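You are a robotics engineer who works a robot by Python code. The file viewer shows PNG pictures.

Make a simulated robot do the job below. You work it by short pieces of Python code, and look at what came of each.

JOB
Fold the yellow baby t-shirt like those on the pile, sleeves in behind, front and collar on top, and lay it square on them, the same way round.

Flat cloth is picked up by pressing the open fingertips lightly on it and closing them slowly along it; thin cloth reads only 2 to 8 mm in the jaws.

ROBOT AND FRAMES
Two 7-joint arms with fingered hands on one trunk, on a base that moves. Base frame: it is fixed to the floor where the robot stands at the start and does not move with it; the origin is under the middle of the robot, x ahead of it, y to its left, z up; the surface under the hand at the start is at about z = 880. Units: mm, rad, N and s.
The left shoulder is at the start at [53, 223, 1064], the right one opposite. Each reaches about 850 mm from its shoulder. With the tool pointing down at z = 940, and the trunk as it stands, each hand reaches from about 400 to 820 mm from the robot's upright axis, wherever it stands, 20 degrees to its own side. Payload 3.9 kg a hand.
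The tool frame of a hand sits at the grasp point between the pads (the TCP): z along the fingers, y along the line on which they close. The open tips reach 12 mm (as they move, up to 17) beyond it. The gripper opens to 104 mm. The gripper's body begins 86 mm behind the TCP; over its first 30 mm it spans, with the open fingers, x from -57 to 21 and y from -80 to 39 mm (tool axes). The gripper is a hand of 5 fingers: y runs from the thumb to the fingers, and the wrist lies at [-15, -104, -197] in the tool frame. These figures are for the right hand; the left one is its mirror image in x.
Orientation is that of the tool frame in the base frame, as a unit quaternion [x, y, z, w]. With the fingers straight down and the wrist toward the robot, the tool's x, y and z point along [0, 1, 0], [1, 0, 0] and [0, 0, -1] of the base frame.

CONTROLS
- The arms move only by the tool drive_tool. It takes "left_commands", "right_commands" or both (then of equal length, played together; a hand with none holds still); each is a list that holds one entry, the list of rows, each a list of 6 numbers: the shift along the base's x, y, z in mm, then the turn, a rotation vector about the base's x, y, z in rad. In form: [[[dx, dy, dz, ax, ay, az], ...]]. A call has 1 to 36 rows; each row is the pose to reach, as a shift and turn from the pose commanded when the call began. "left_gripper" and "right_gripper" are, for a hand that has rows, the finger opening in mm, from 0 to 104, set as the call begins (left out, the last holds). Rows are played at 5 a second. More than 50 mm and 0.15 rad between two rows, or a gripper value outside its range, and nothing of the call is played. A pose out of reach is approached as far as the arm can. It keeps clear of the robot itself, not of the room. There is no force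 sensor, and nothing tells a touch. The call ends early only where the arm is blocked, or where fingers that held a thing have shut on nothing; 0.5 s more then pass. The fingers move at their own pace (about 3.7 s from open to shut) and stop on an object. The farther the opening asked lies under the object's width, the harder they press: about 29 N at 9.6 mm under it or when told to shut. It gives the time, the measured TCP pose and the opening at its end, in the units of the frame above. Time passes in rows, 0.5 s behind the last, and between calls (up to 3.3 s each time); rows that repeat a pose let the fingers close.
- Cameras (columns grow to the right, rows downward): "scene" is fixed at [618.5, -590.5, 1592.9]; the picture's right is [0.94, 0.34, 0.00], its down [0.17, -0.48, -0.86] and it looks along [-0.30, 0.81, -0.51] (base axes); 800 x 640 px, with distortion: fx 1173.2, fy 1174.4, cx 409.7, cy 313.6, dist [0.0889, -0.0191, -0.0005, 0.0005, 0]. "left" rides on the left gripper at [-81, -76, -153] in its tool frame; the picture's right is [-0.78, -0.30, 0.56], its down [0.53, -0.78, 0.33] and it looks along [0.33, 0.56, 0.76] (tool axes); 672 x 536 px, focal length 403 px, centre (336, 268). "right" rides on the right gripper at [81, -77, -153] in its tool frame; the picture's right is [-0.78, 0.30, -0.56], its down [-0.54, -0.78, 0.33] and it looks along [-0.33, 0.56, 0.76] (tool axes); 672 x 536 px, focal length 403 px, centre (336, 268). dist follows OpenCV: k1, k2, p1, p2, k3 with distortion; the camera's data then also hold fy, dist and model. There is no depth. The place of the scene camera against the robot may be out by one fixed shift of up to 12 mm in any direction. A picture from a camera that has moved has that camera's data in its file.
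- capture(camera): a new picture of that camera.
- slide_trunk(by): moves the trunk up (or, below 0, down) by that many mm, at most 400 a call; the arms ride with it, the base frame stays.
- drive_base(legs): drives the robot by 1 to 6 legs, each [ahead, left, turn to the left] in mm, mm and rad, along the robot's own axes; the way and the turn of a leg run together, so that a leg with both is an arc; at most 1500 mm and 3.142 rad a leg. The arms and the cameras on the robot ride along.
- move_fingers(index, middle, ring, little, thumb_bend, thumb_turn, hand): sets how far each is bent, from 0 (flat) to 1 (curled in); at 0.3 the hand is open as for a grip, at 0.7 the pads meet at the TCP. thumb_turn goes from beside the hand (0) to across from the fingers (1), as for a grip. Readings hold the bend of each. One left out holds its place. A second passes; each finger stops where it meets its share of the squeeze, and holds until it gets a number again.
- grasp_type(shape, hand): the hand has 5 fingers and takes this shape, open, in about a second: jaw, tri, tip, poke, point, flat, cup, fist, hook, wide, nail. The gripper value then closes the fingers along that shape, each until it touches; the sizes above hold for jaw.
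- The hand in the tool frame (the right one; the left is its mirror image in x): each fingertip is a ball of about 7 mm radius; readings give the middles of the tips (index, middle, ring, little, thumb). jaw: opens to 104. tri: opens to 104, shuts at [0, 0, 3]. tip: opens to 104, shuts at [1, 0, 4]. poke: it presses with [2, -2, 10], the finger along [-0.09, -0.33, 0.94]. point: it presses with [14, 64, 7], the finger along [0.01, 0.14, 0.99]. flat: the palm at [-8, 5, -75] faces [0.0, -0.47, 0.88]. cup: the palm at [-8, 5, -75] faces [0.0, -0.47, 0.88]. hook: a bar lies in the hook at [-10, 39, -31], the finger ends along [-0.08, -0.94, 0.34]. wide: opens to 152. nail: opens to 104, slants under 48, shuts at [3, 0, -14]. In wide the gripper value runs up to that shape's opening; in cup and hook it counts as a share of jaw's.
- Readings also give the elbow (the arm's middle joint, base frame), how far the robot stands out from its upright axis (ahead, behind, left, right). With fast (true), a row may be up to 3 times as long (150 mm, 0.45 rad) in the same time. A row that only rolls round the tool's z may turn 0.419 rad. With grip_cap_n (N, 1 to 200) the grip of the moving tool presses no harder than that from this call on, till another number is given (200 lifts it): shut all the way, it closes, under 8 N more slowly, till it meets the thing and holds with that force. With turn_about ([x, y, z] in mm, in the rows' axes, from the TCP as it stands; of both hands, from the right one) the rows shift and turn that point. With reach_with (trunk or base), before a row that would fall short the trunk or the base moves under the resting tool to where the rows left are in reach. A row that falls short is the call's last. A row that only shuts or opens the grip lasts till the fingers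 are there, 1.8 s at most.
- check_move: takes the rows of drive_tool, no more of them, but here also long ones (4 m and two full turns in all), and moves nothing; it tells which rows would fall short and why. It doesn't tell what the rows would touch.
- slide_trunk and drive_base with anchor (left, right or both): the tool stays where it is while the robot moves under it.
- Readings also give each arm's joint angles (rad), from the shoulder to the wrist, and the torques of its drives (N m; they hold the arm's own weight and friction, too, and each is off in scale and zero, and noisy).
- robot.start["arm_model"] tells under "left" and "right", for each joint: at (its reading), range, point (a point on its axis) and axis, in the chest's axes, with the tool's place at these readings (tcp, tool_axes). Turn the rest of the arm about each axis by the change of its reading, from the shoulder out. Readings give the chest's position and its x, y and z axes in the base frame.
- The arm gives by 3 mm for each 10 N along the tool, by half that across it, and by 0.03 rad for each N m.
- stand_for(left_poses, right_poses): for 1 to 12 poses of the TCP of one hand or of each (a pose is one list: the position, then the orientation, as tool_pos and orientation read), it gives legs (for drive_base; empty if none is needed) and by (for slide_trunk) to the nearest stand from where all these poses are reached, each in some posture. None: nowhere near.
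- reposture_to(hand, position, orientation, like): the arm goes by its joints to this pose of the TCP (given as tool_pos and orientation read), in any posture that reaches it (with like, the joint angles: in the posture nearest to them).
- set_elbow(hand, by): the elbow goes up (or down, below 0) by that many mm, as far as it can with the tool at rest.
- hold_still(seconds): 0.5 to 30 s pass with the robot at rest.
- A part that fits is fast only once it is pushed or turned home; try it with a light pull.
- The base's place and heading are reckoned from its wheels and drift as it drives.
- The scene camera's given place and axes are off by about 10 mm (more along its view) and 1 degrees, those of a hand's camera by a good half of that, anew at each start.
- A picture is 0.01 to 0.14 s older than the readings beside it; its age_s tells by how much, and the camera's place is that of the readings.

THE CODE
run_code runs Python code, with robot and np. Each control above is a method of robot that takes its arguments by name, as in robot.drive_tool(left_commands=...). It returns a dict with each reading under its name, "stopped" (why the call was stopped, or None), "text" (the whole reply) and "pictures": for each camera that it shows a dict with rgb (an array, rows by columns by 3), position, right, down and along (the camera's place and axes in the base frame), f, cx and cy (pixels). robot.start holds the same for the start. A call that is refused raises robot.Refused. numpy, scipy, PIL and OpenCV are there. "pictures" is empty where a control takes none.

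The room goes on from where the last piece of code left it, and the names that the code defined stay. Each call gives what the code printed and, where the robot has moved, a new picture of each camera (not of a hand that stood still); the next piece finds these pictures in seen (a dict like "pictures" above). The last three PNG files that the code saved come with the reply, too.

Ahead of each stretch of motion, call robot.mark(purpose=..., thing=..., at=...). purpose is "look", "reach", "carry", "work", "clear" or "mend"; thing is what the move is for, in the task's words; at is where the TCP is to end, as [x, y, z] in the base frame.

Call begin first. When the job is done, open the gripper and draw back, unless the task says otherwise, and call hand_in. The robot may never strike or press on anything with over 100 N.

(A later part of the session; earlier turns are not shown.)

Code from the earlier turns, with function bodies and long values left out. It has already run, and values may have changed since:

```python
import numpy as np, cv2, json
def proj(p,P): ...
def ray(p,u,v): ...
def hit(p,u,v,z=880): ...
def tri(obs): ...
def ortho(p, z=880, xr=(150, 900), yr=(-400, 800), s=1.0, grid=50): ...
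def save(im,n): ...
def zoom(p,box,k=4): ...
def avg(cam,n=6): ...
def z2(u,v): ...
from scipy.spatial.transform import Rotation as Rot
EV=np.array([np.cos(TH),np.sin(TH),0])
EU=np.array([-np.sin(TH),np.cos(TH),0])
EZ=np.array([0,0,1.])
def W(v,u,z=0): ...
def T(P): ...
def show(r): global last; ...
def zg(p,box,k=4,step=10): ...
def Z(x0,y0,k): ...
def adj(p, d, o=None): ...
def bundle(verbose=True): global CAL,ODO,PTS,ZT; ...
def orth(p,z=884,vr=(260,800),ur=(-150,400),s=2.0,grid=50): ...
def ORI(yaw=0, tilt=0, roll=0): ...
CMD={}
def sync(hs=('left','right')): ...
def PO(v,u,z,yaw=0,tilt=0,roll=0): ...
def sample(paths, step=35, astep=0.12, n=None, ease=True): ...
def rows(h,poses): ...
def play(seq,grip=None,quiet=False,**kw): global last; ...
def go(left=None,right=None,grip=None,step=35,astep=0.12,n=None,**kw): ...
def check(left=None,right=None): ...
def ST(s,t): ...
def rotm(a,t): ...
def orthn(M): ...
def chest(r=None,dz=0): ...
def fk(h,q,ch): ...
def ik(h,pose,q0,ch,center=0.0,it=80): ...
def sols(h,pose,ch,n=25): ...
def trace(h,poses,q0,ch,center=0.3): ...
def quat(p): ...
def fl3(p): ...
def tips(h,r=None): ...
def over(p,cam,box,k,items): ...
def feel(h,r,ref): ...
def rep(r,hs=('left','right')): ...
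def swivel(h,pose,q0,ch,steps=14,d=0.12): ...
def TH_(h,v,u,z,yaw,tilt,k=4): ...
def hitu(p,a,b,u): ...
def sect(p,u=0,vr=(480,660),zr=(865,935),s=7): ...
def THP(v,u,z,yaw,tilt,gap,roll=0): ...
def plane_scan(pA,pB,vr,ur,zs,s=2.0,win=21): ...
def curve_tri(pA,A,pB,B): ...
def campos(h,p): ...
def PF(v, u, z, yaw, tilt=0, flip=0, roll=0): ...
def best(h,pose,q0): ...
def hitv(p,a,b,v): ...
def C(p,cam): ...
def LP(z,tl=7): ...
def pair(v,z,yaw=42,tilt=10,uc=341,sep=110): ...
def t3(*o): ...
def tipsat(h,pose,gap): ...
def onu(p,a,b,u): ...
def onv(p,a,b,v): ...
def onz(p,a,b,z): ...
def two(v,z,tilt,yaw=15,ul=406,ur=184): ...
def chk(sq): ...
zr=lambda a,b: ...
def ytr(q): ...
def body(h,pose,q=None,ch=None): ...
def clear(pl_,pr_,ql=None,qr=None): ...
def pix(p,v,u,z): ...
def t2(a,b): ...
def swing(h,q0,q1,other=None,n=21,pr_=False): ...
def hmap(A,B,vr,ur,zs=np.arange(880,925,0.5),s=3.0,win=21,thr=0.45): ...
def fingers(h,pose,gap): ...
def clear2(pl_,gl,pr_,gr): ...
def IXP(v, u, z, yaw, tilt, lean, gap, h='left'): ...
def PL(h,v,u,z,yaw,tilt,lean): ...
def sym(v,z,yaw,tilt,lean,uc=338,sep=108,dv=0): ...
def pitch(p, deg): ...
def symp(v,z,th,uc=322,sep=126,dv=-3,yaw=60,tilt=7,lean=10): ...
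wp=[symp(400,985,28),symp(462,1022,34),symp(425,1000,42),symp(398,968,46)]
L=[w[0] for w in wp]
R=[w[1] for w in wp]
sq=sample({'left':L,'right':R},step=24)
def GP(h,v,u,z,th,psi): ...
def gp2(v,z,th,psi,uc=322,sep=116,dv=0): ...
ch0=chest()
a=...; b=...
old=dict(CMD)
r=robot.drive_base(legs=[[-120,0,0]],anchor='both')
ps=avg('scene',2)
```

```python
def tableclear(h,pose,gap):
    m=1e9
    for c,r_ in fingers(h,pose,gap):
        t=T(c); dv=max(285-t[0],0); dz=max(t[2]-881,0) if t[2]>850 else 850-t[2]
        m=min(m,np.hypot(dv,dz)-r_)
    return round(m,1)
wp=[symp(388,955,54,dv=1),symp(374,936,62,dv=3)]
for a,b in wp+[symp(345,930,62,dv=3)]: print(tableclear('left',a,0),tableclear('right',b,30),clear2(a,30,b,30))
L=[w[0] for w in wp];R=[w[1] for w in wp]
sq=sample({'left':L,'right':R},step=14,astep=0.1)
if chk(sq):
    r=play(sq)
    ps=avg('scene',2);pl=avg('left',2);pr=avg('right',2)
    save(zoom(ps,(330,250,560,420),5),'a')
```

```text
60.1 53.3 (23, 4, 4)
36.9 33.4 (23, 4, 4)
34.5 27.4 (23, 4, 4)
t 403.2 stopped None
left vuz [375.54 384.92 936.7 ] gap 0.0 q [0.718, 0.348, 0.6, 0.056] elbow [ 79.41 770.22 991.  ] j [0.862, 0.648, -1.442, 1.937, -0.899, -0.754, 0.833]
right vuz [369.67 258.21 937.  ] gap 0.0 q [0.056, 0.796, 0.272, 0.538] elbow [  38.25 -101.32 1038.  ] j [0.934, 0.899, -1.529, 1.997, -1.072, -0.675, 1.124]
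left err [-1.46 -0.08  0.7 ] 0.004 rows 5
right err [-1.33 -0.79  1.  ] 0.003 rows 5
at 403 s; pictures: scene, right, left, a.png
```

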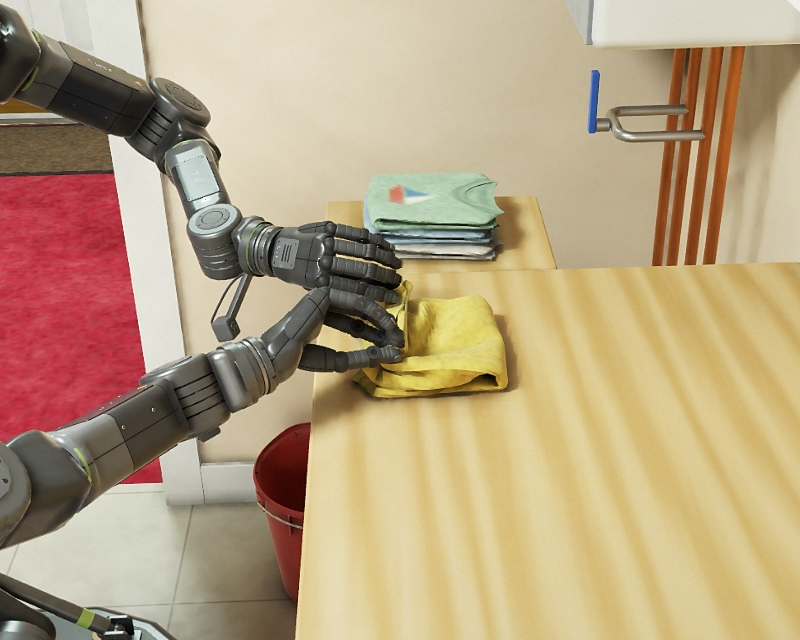

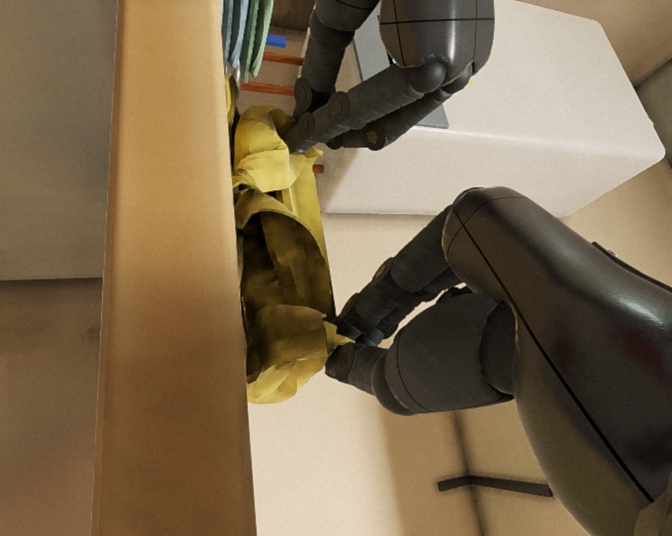

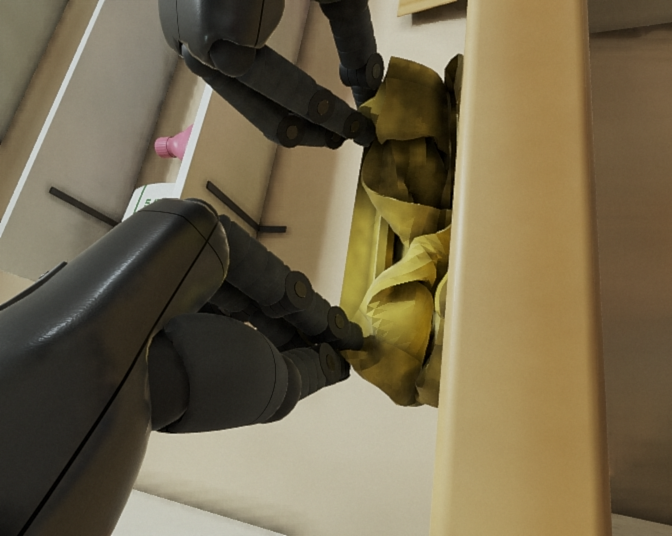

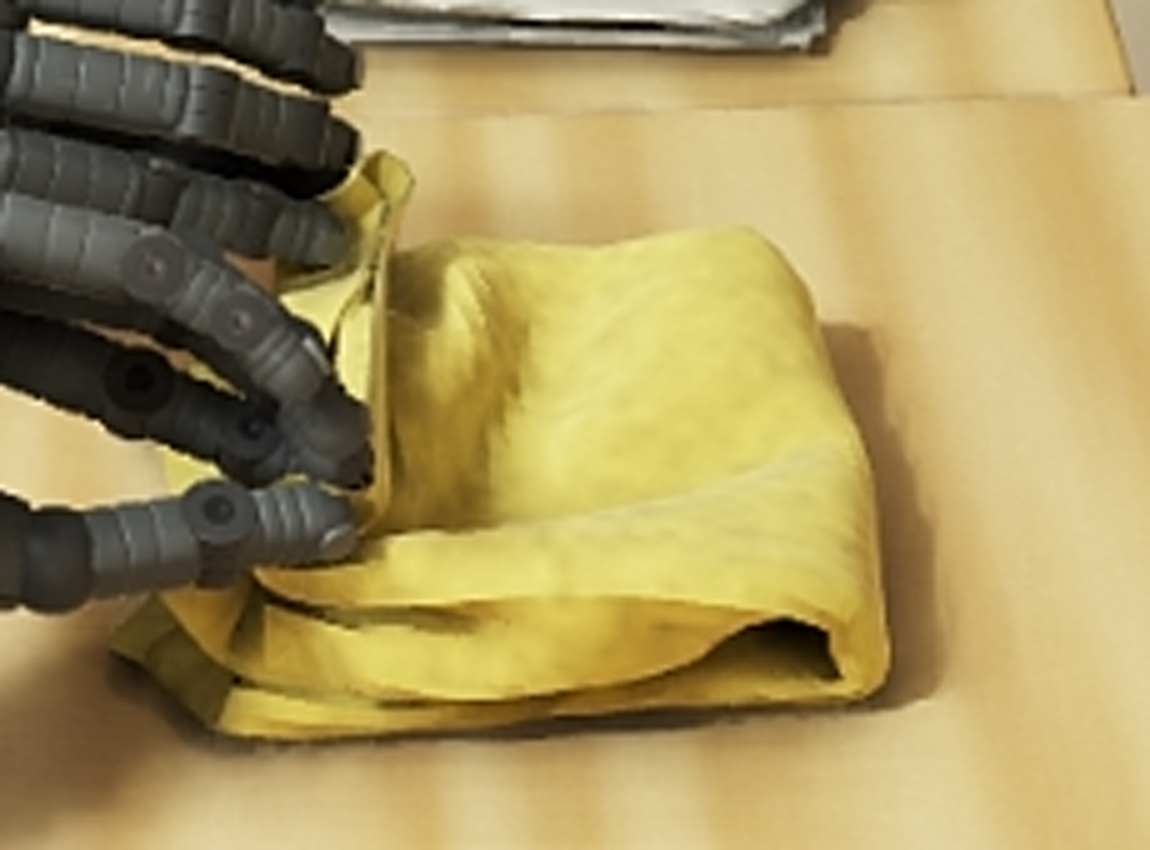

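```python
wp=[symp(410,990,52,dv=4),symp(496,1032,42,dv=5),symp(448,1008,52,dv=5),symp(410,970,59,dv=5),symp(394,944,62,dv=5)]
L=[w[0] for w in wp];R=[w[1] for w in wp]
sq=sample({'left':L,'right':R},step=26); print(len(sq['left']),min(tableclear(h,p,0) for h in sq for p in sq[h]))
if chk(sq):
    r=play(sq)
    ps=avg('scene',2);pl=avg('left',1);pr=avg('right',1)
    save(zoom(ps,(330,250,560,420),5),'a')
    S=C(ps,'scene')
```

```text
13 33.6
t 407.1 stopped None
left vuz [397.21 385.02 944.3 ] gap 0.0 q [0.719, 0.346, 0.6, 0.054] elbow [ 82.95 765.58 989.  ] j [0.862, 0.628, -1.377, 1.887, -0.857, -0.682, 0.799]
right vuz [387.78 258.54 945.2 ] gap 0.0 q [0.058, 0.796, 0.271, 0.538] elbow [  39.54  -95.38 1031.  ] j [0.906, 0.876, -1.438, 1.958, -1.035, -0.609, 1.093]
left err [-1.79  0.02  0.3 ] 0.004 rows 13
right err [-1.22 -0.46  1.2 ] 0.003 rows 13
at 407 s; pictures: scene, right, left, a.png
```

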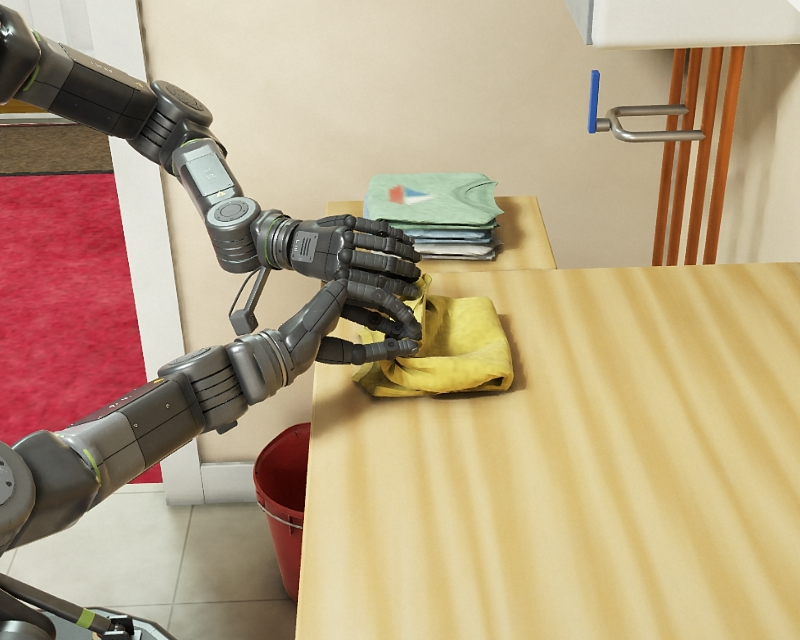

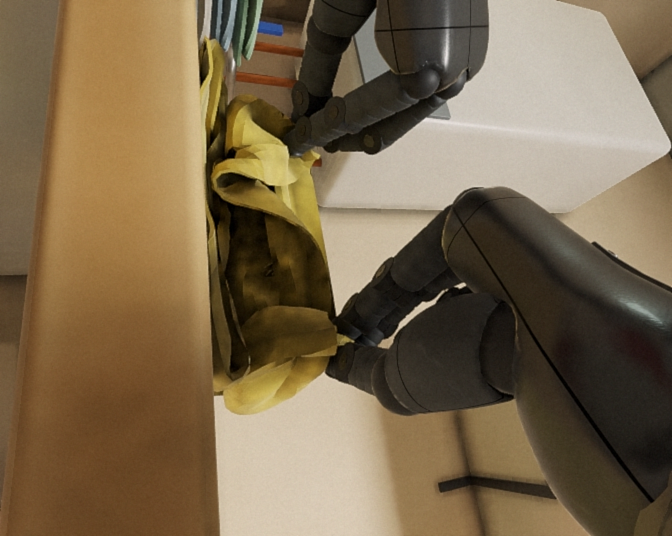

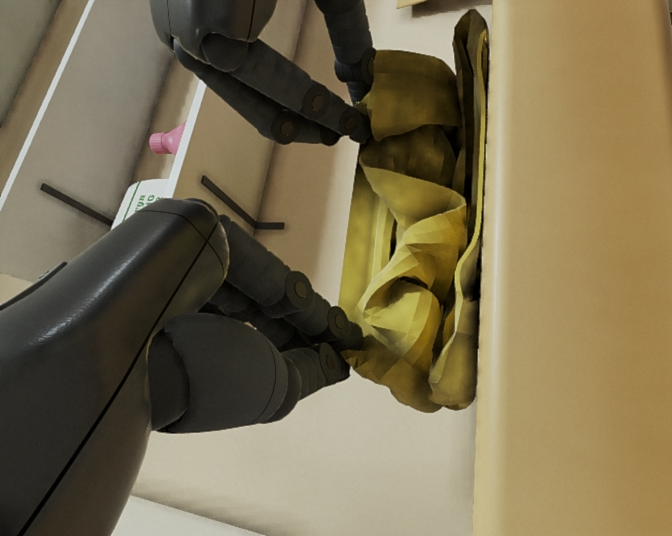

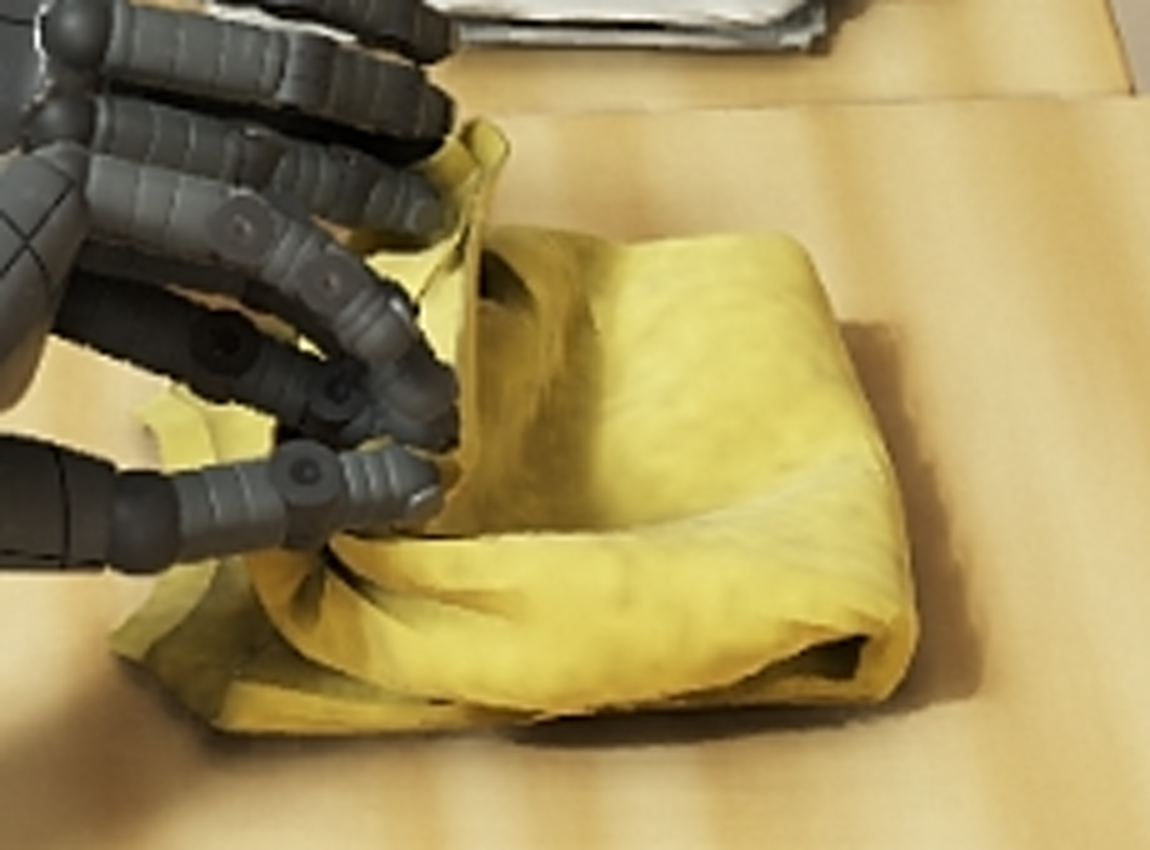

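```python
wp=[symp(386,941,65,dv=4),symp(374,938,67,dv=4,sep=128),symp(360,938,67,dv=3,sep=132),symp(346,942,64,dv=2,sep=138),symp(334,952,58,dv=1,sep=146)]
L=[w[0] for w in wp];R=[w[1] for w in wp]
print([tableclear('right',p,30) for p in R])
a,b=pair(345,1000,40,22,uc=322,sep=150)
sq=None
if chk({'left':L+[a],'right':R+[b]}):
    robot.mark(purpose='clear',thing="yellow t-shirt's hem",at=fl3(b[0]))
    r=play({'left':L,'right':R},{'left':30,'right':30},quiet=True)
    r=go(left=[a],right=[b],step=25,astep=0.125)
    ps=avg('scene',2);pl=avg('left',2);pr=avg('right',2)
    save(zoom(ps,(330,250,560,420),5),'a')
    A=C(pl,'left');B=C(pr,'right');S=C(ps,'scene')
    save(np.hstack([orth(A,905,(290,530),(210,440),3),orth(B,905,(290,530),(210,440),3)]),'b')
```

```text
[np.float64(35.2), np.float64(32.1), np.float64(35.0), np.float64(39.2), np.float64(49.8)]
t 411.6 stopped None
left vuz [ 343.    396.47 1000.3 ] gap 30.0 q [0.796, 0.574, 0.112, 0.154] elbow [ 115.39  795.72 1083.  ] j [1.216, 0.742, -1.213, 2.079, 0.735, -0.93, 0.724]
right vuz [ 344.84  247.21 1000.1 ] gap 30.5 q [0.241, 0.952, 0.184, 0.047] elbow [  55.56 -125.43 1166.  ] j [1.571, 1.018, -1.634, 2.077, 0.927, -0.576, 0.691]
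left err [-2.   -0.53  0.3 ] 0.002 rows 10
right err [-0.16  0.21  0.1 ] 0.003 rows 10
at 412 s; pictures: scene, right, left, a.png, b.png
```

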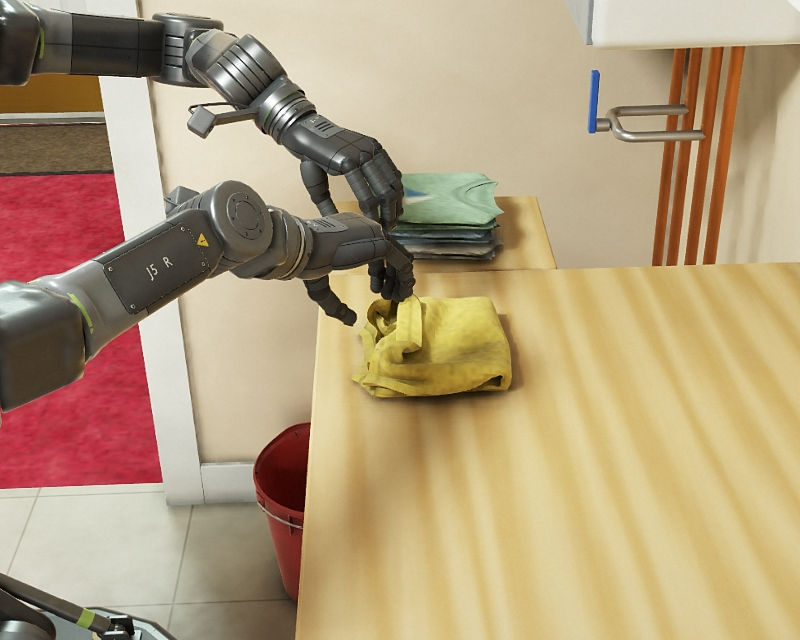

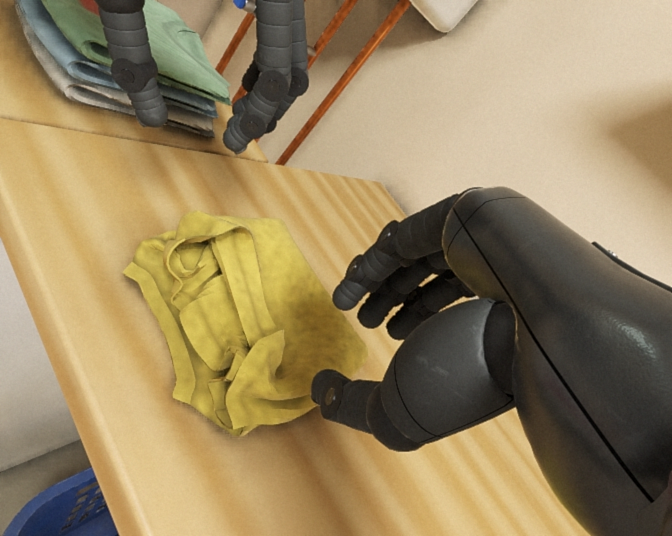

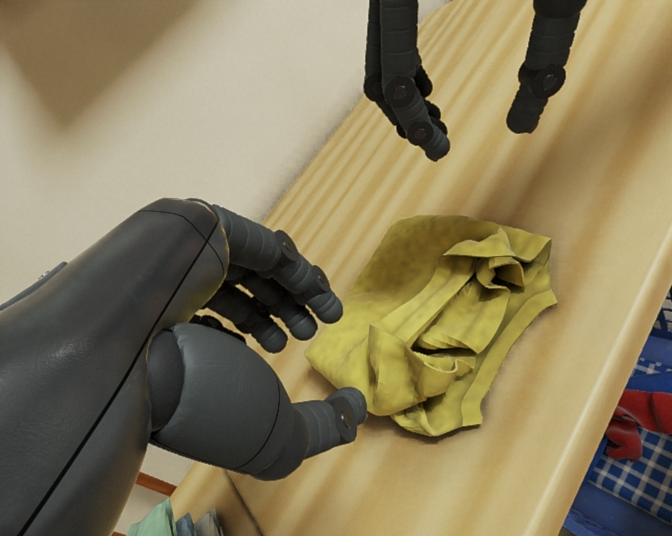

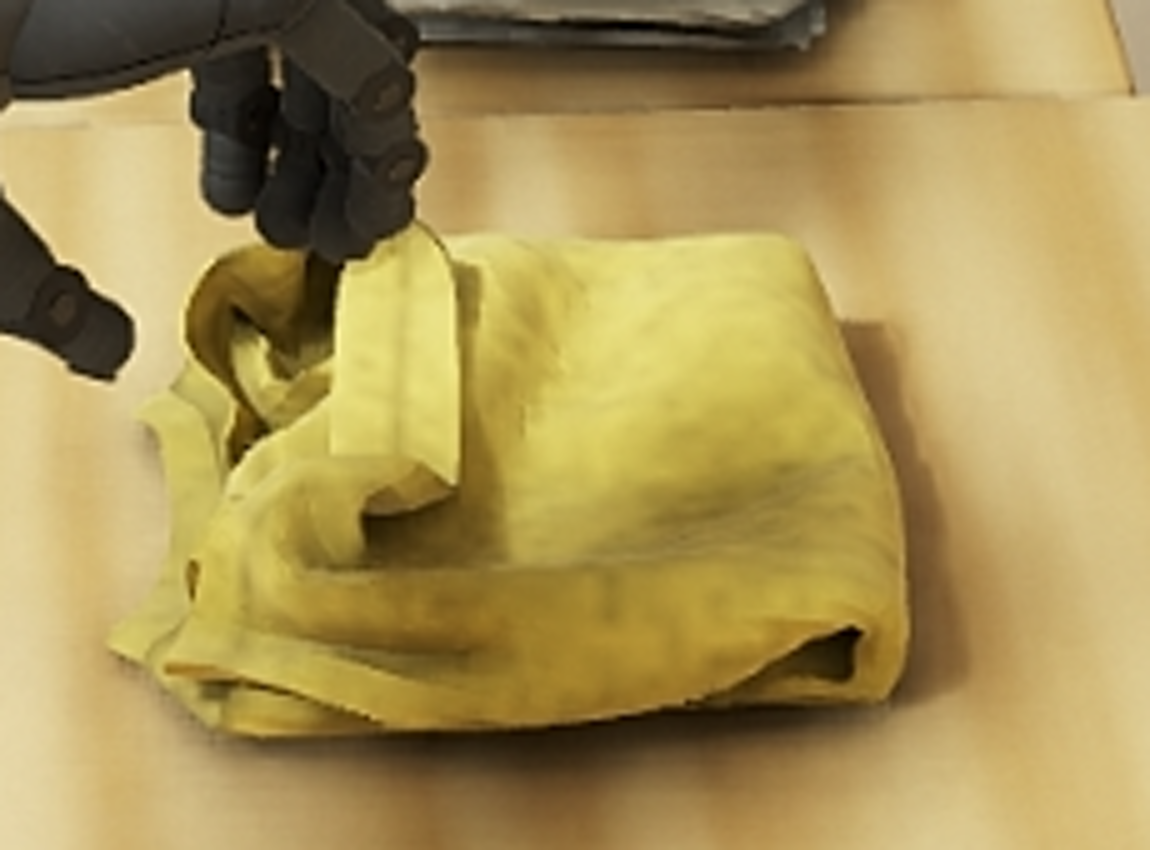

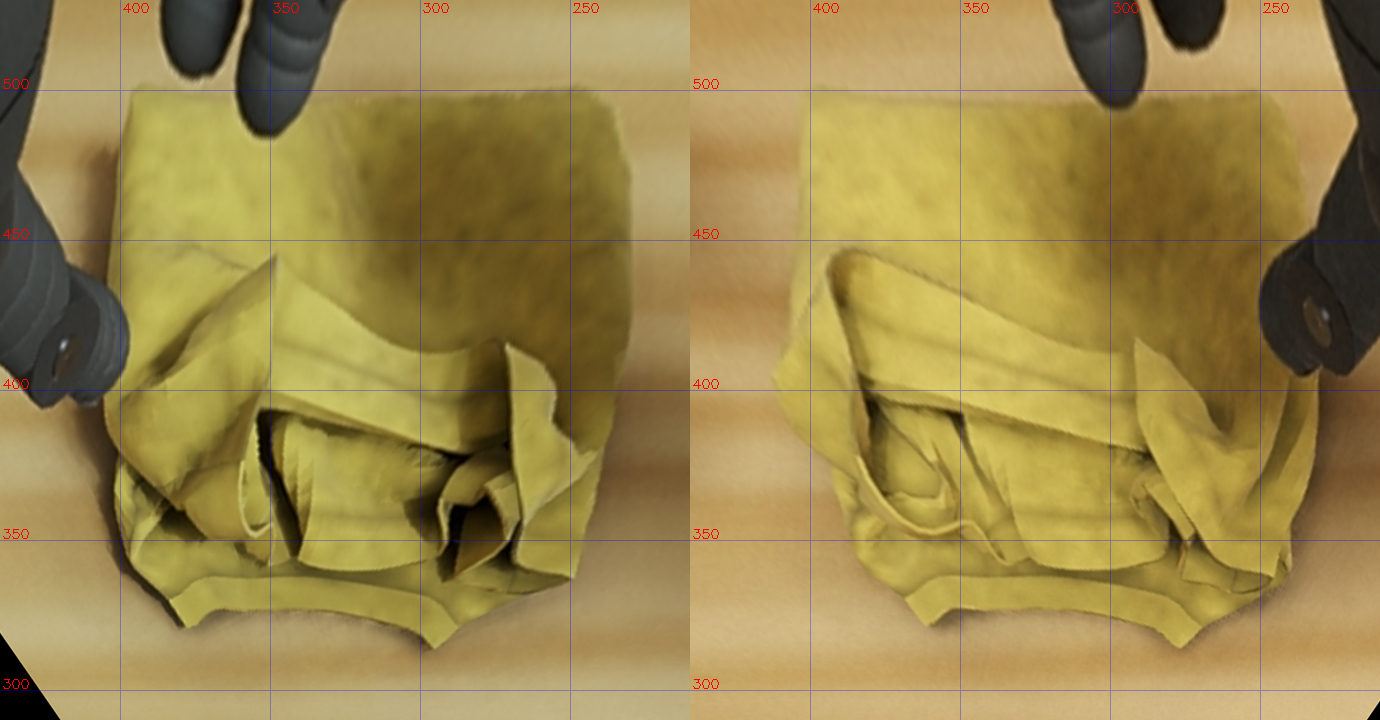

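```python
print('left corner'); t2((A,(444.5,348,905)),(B,(446,386,905)))
print('right corner'); t2((A,(416,271,905)),(B,(417,291.5,905)))
zs=Z(330,250,5)
print(onu(S,*zs(457,485),280),onu(S,*zs(458,270),365),onu(S,*zs(335,400),310))
zz,sc,col=hmap(A,B,(310,520),(220,420),zs=np.arange(880,945,0.5),s=3,win=21)
save(np.hstack([col,orth(A,915,(310,520),(220,420),3)]),'a')
us=(392,380,365,350,335,320,305,290,275,260,248)
print('   ',us)
for v_ in (345,360,375,390,405,420,435,450,470,485):
    print(v_,[ (float(zz[int((520-v_)*3),int((420-u_)*3)]) if sc[int((520-v_)*3),int((420-u_)*3)]>0.5 else None) for u_ in us])
```

```text
left corner
[401.9 358.7 940.7] [array([-0.2, -0.2]), array([-0.2,  0.1])]
right corner
[393.9 284.9 926. ] [array([-0.2, -0.1]), array([-0.2,  0.1])]
[401.7 280.  923.7] [406.4 365.  927.3] [376.7 310.  927.7]
    (392, 380, 365, 350, 335, 320, 305, 290, 275, 260, 248)
345 [887.0, 906.5, 886.0, 883.5, 888.5, 880.0, 882.0, 882.5, 883.5, 898.0, 901.5]
360 [927.5, 885.5, 883.0, 910.5, 893.0, 880.0, 888.5, 887.0, 920.5, 922.0, 900.5]
375 [896.5, 934.0, 933.0, 893.5, 903.5, 885.5, 909.5, 926.5, 917.5, 916.5, 913.5]
390 [884.0, 889.0, 924.0, 919.5, 919.5, 915.5, 911.5, 918.0, 925.5, 941.5, 928.0]
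405 [944.0, 932.0, None, 927.5, 921.0, 914.5, 911.0, 934.5, 911.0, 891.5, 889.5]
420 [937.5, None, 884.0, None, 885.0, 885.5, 911.5, 929.0, 937.5, 939.0, 925.0]
435 [886.5, 900.0, 913.0, 934.0, 914.5, 901.0, 908.0, 883.5, 901.0, 911.5, 880.0]
450 [893.5, 912.5, 910.0, 908.5, 908.0, 899.0, 909.0, 899.0, 906.0, 931.0, 895.5]
470 [913.5, 916.5, 917.0, None, 908.5, 942.0, 881.0, 881.5, 910.5, 915.0, 886.5]
485 [886.5, 882.5, 941.5, 883.0, 895.0, 904.5, 903.5, 880.0, 910.0, 911.5, 895.0]
at 412 s; pictures: a.png
```

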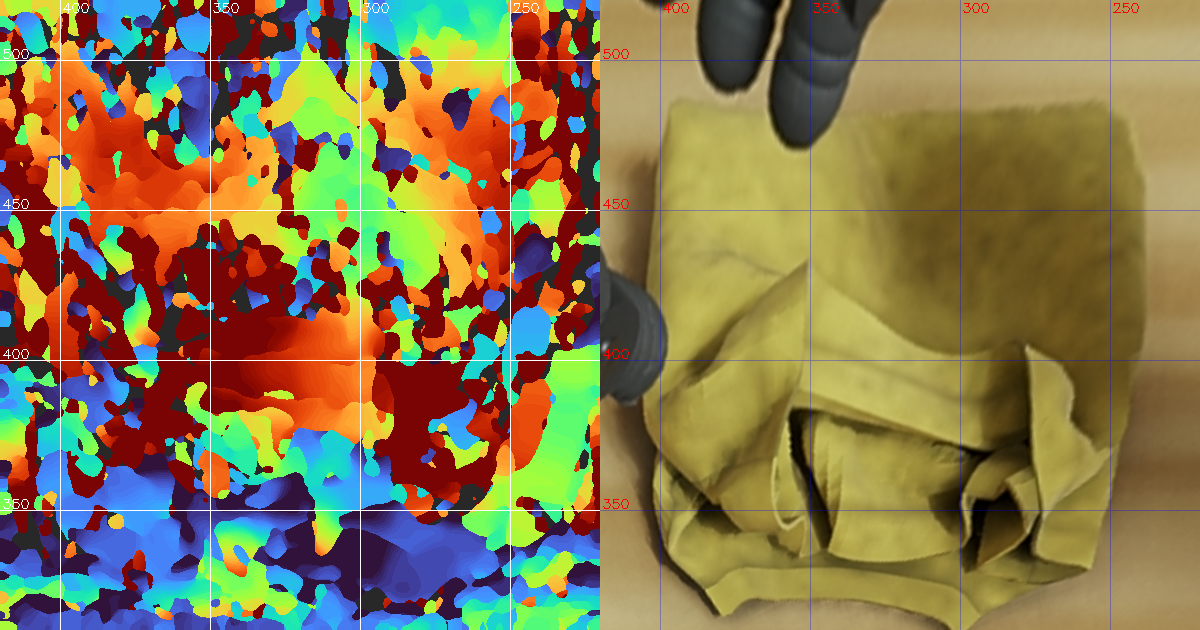

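```python
g=56
def ix2(vl,ul,zl,vr,ur,zr,yaw=50,tilt=-3,lean=4,gap=56): return IXP(vl,ul,zl,-yaw,tilt,lean,gap,'left'),IXP(vr,ur,zr,yaw,tilt,lean,gap,'right')
w1=[ix2(420,366,975,420,279,972,46,8,2),ix2(434,361,945,432,284,940),ix2(430,360,923,428,284,916)]
w2=[ix2(400,362,922,398,282,915),ix2(372,370,919,370,274,913),ix2(350,376,914,350,268,909),ix2(338,379,916,338,265,912),ix2(345,382,955,345,262,955,48,4,2)]
print([clear2(a,g,b,g)[0] for a,b in w1+w2]); print(np.array([T(x) for x in tipsat('left',w1[-1][0],g)]).round(0).tolist())
if chk({'left':[w[0] for w in w1+w2],'right':[w[1] for w in w1+w2]}):
    robot.mark(purpose='work',thing="yellow t-shirt's hem, stroked flat",at=fl3(w2[-2][1][0]))
    r=go(left=[w[0] for w in w1],right=[w[1] for w in w1],grip={'left':g,'right':g},step=22,quiet=True)
    r=go(left=[w[0] for w in w2],right=[w[1] for w in w2],step=14)
    ps=avg('scene',2);pl=avg('left',2);pr=avg('right',2)
    save(zoom(ps,(330,250,560,420),5),'a')
    A=C(pl,'left');B=C(pr,'right');S=C(ps,'scene')
    save(np.hstack([orth(A,905,(290,530),(210,440),3),orth(B,905,(290,530),(210,440),3)]),'b')
```

```text
[52, 23, 22, 26, 42, 53, 59, 78]
[[430.0, 360.0, 923.0], [443.0, 371.0, 924.0], [456.0, 380.0, 929.0], [468.0, 387.0, 942.0], [389.0, 418.0, 928.0]]
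t 416.3 stopped None
left vuz [324.48 412.13 957.7 ] gap 55.1 q [0.848, 0.529, 0.036, 0.021] elbow [ 133.06  783.31 1111.  ] j [1.347, 0.696, -1.344, 1.96, 1.066, -1.054, 0.464]
right vuz [325.65 231.71 957.4 ] gap 54.0 q [0.176, 0.984, 0.031, 0.022] elbow [  79.48 -105.89 1197.  ] j [1.735, 0.918, -1.824, 1.965, 1.354, -0.71, 0.295]
left err [-1.31  0.05  0.94] 0.006 rows 11
right err [-0.14 -0.2   0.64] 0.003 rows 11
at 416 s; pictures: scene, right, left, a.png, b.png
```

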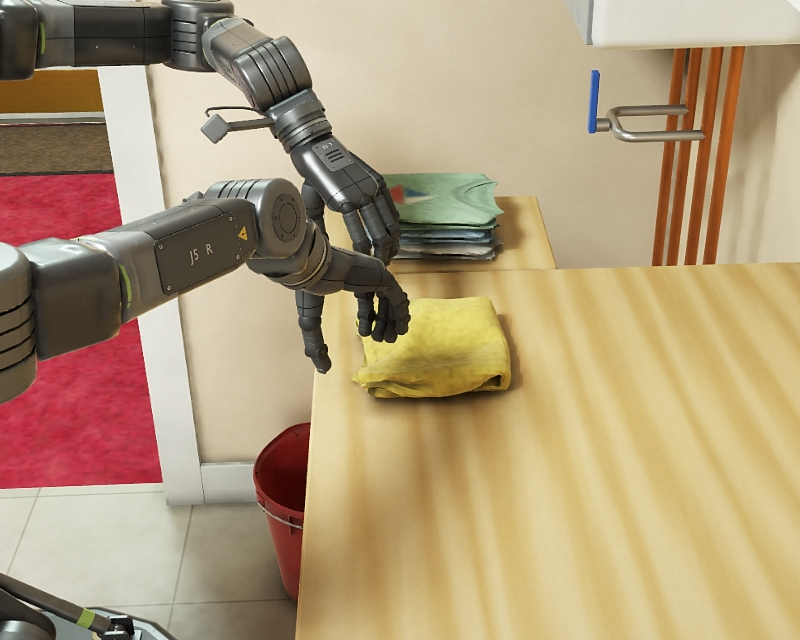

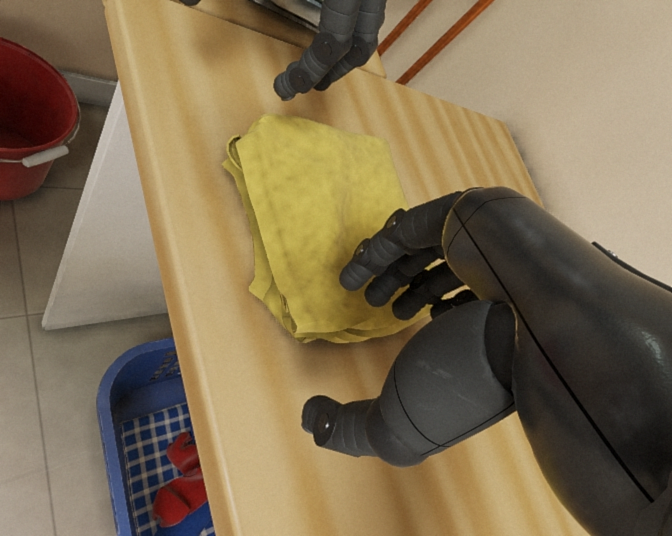

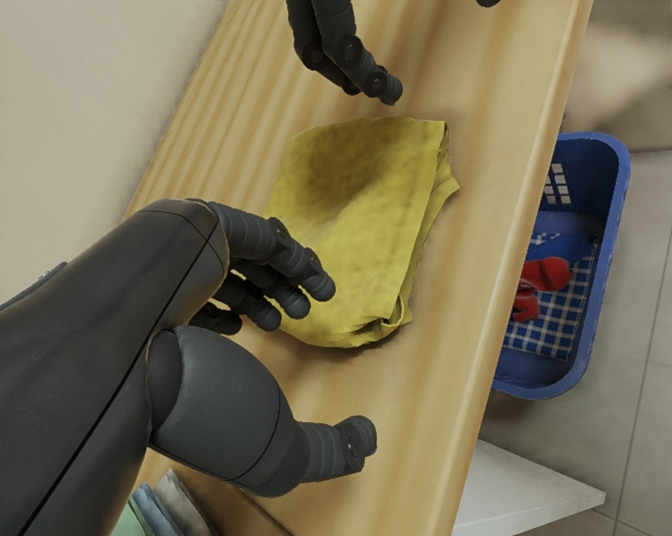

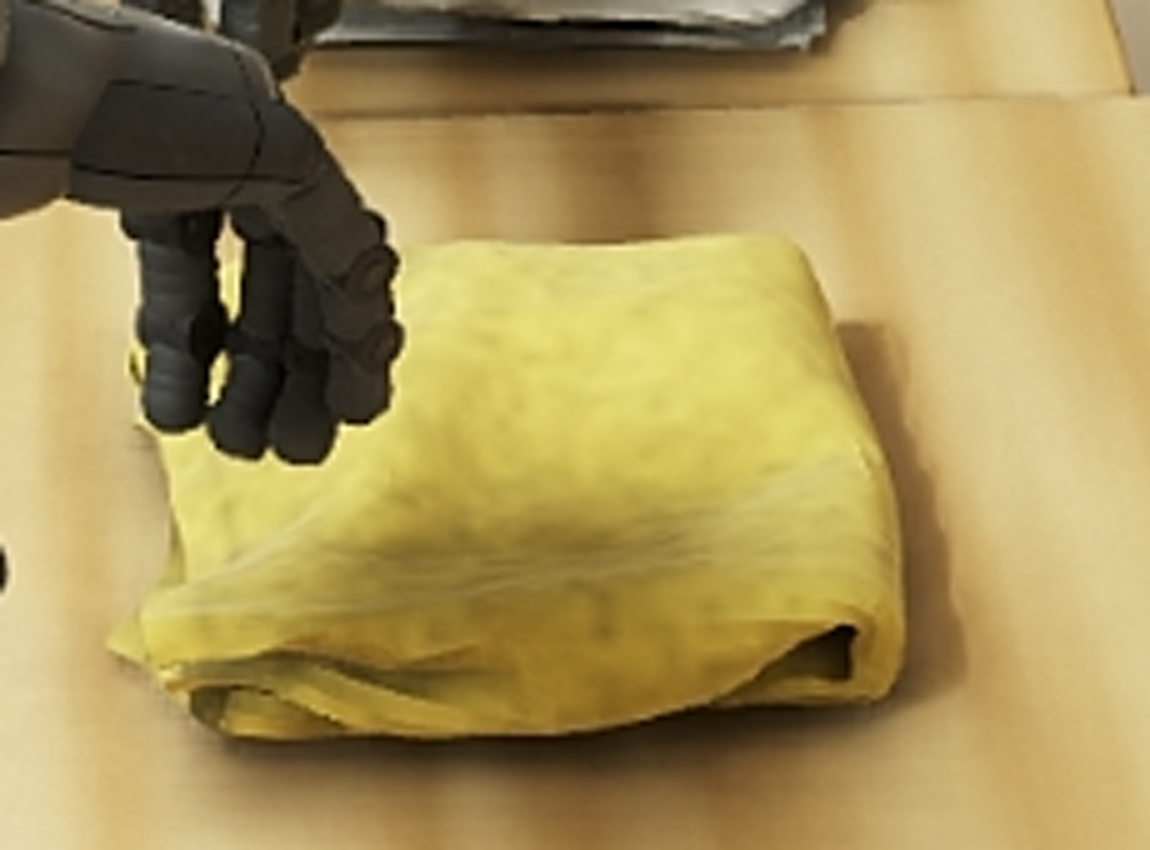

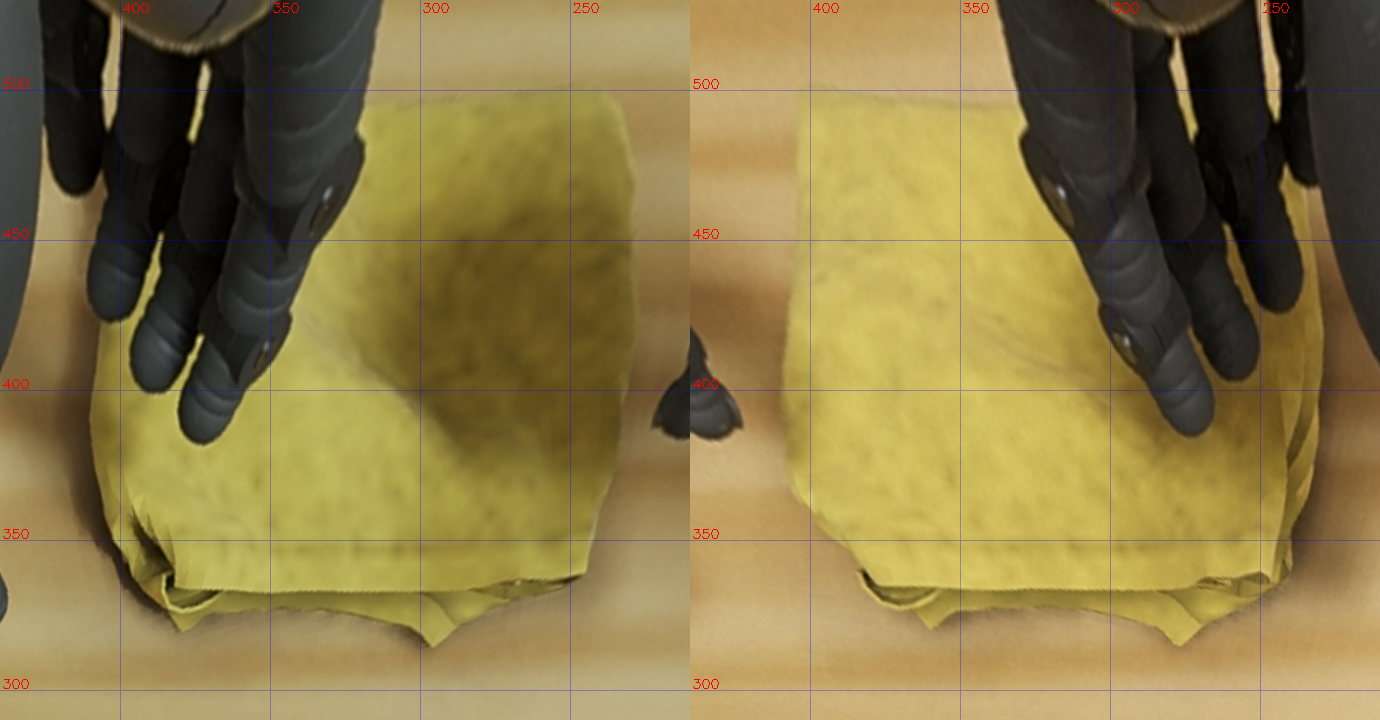

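```python
w1=[ix2(380,374,955,380,271,955,50,3,1),ix2(402,368,930,402,277,930,50,2,0),ix2(403,368,912,403,277,912,50,2,0)]
P=ix2(403,368,895,403,277,894.5,50,2,0)
print(np.array([T(x) for x in tipsat('left',P[0],g)]).round(0).tolist(),clear2(P[0],g,P[1],g))
E=ix2(308,368,895,308,277,894.5,50,2,0)
if chk({'left':[w[0] for w in w1+[P,E]],'right':[w[1] for w in w1+[P,E]]}):
    robot.mark(purpose='work',thing="folded t-shirt, slid to the table's edge",at=fl3(E[1][0]))
    r=go(left=[w[0] for w in w1],right=[w[1] for w in w1],step=24,quiet=True); REF=r
    e0={h:r[h+'_tool_pos'][2]-CMD[h][0][2] for h in CMD}
    r=go(left=[P[0]],right=[P[1]],n=3); rep(r); print(e0)
```

```text
[[403.0, 368.0, 895.0], [416.0, 379.0, 895.0], [429.0, 389.0, 899.0], [441.0, 397.0, 911.0], [362.0, 426.0, 894.0]] (48, 4, 4)
t 419.0 stopped None
left vuz [384.13 398.4  900.1 ] gap 55.9 q [0.858, 0.513, 0.01, 0.017] elbow [ 151.14  744.91 1089.  ] j [1.288, 0.559, -1.382, 1.611, 1.169, -0.92, 0.209]
right vuz [384.31 246.58 897.6 ] gap 54.3 q [0.16, 0.987, 0.016, 0.003] elbow [ 123.78  -62.17 1168.  ] j [1.597, 0.73, -1.826, 1.627, 1.524, -0.632, 0.031]
left err [-0.89 -0.36  2.32] 0.005 rows 3
right err [-0.72  0.34  0.32] 0.003 rows 3
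left z 900.1 cmd 897.8 F [ 0.39 -0.41  3.5 ] dt [-2.35  0.27 -1.39 -0.14  0.   -0.51 -0.03] gap 55.9 tips [[-5.8, 34.5, 3.8], [11.3, 34.5, 3.8], [0.1, -36.0, 2.9]]
right z 897.6 cmd 897.3 F [0.46 0.05 1.25] dt [-0.83  0.73 -0.78  0.57  0.   -0.16  0.  ] gap 54.3 tips [[5.9, 34.6, 3.5], [-11.2, 34.9, 4.6], [0.0, -34.2, 3.0]]
{'left': np.float64(0.02391907651110614), 'right': np.float64(0.12391907651112888)}
at 419 s; pictures: scene, right, left
```

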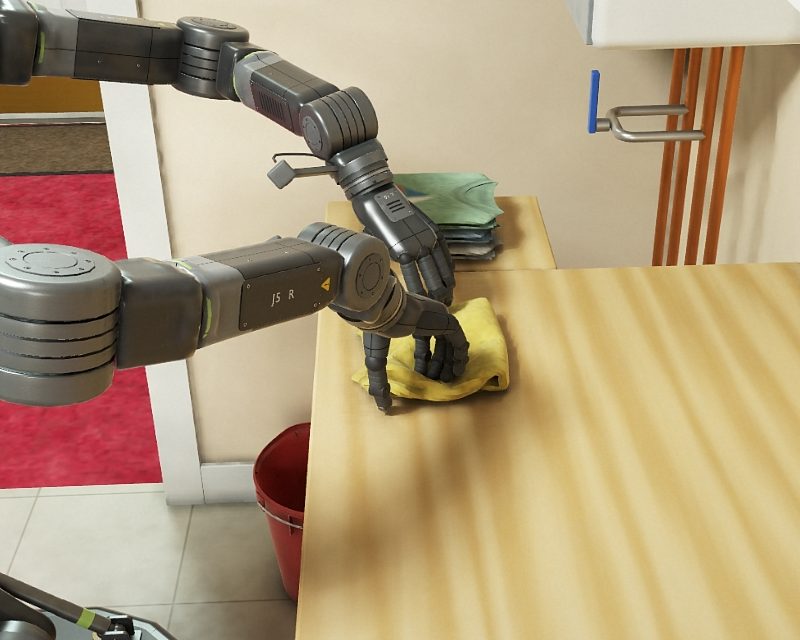

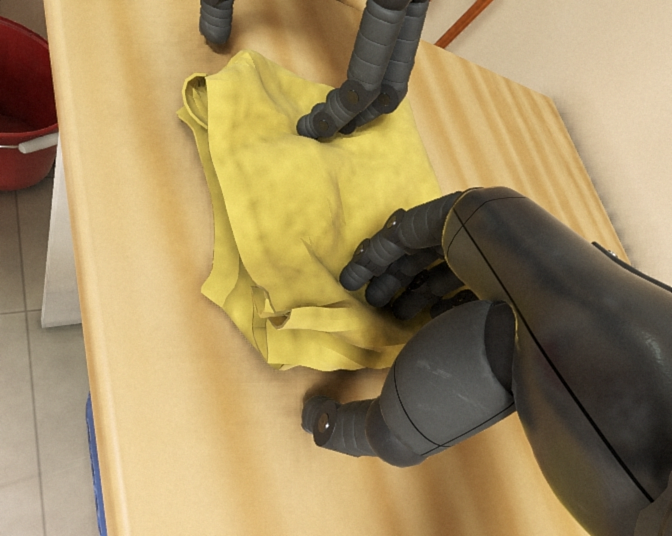

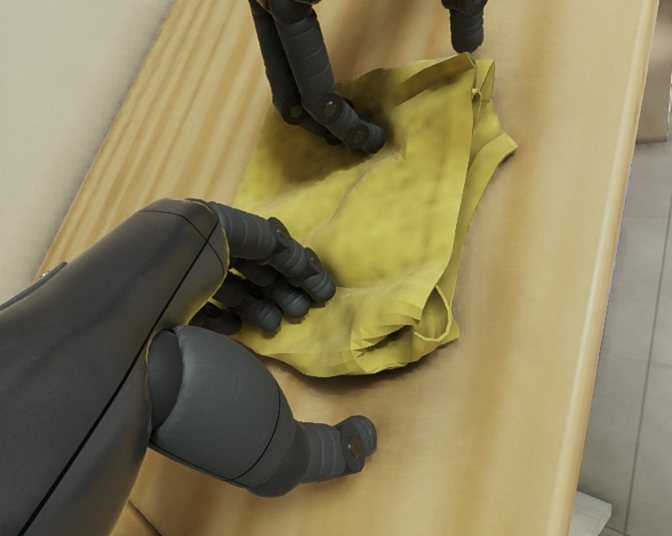

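```python
P2=ix2(402,368,895.3,402,277,892.8,50,2,0); E1=ix2(360,368,895.3,360,277,892.8,50,2,0)
r=go(left=[P2[0],E1[0]],right=[P2[1],E1[1]],n=6); rep(r)
ps=avg('scene',1);pl=avg('left',1);pr=avg('right',1)
A=C(pl,'left');B=C(pr,'right');S=C(ps,'scene')
save(np.hstack([orth(A,885,(240,480),(210,440),3),orth(B,885,(240,480),(210,440),3)]),'b')
save(zoom(ps,(290,250,520,420),5),'a')
```

```text
t 420.9 stopped None
left vuz [341.27 398.35 900.  ] gap 56.4 q [0.857, 0.514, 0.011, 0.017] elbow [ 140.52  764.2  1088.  ] j [1.279, 0.625, -1.407, 1.801, 1.075, -0.946, 0.363]
right vuz [341.99 246.52 896.3 ] gap 55.6 q [0.16, 0.987, 0.016, 0.004] elbow [ 106.18  -82.08 1169.  ] j [1.607, 0.812, -1.843, 1.817, 1.358, -0.635, 0.215]
left err [-0.75 -0.41  1.92] 0.007 rows 6
right err [-0.04  0.28  0.72] 0.004 rows 6
left z 900.0 cmd 898.1 F [ 2.46 -1.    3.2 ] dt [-3.15  0.17 -1.53  0.45  0.39 -0.68 -0.06] gap 56.4 tips [[-5.8, 34.5, 3.8], [11.3, 34.5, 3.8], [0.1, -36.0, 2.9]]
right z 896.3 cmd 895.6 F [ 1.59 -0.05  3.43] dt [-2.79  0.16 -1.42  0.59  0.22 -0.5  -0.08] gap 55.6 tips [[5.9, 34.6, 3.5], [-11.6, 35.4, 4.5], [0.2, -36.4, 4.0]]
at 421 s; pictures: scene, right, left, b.png, a.png
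```

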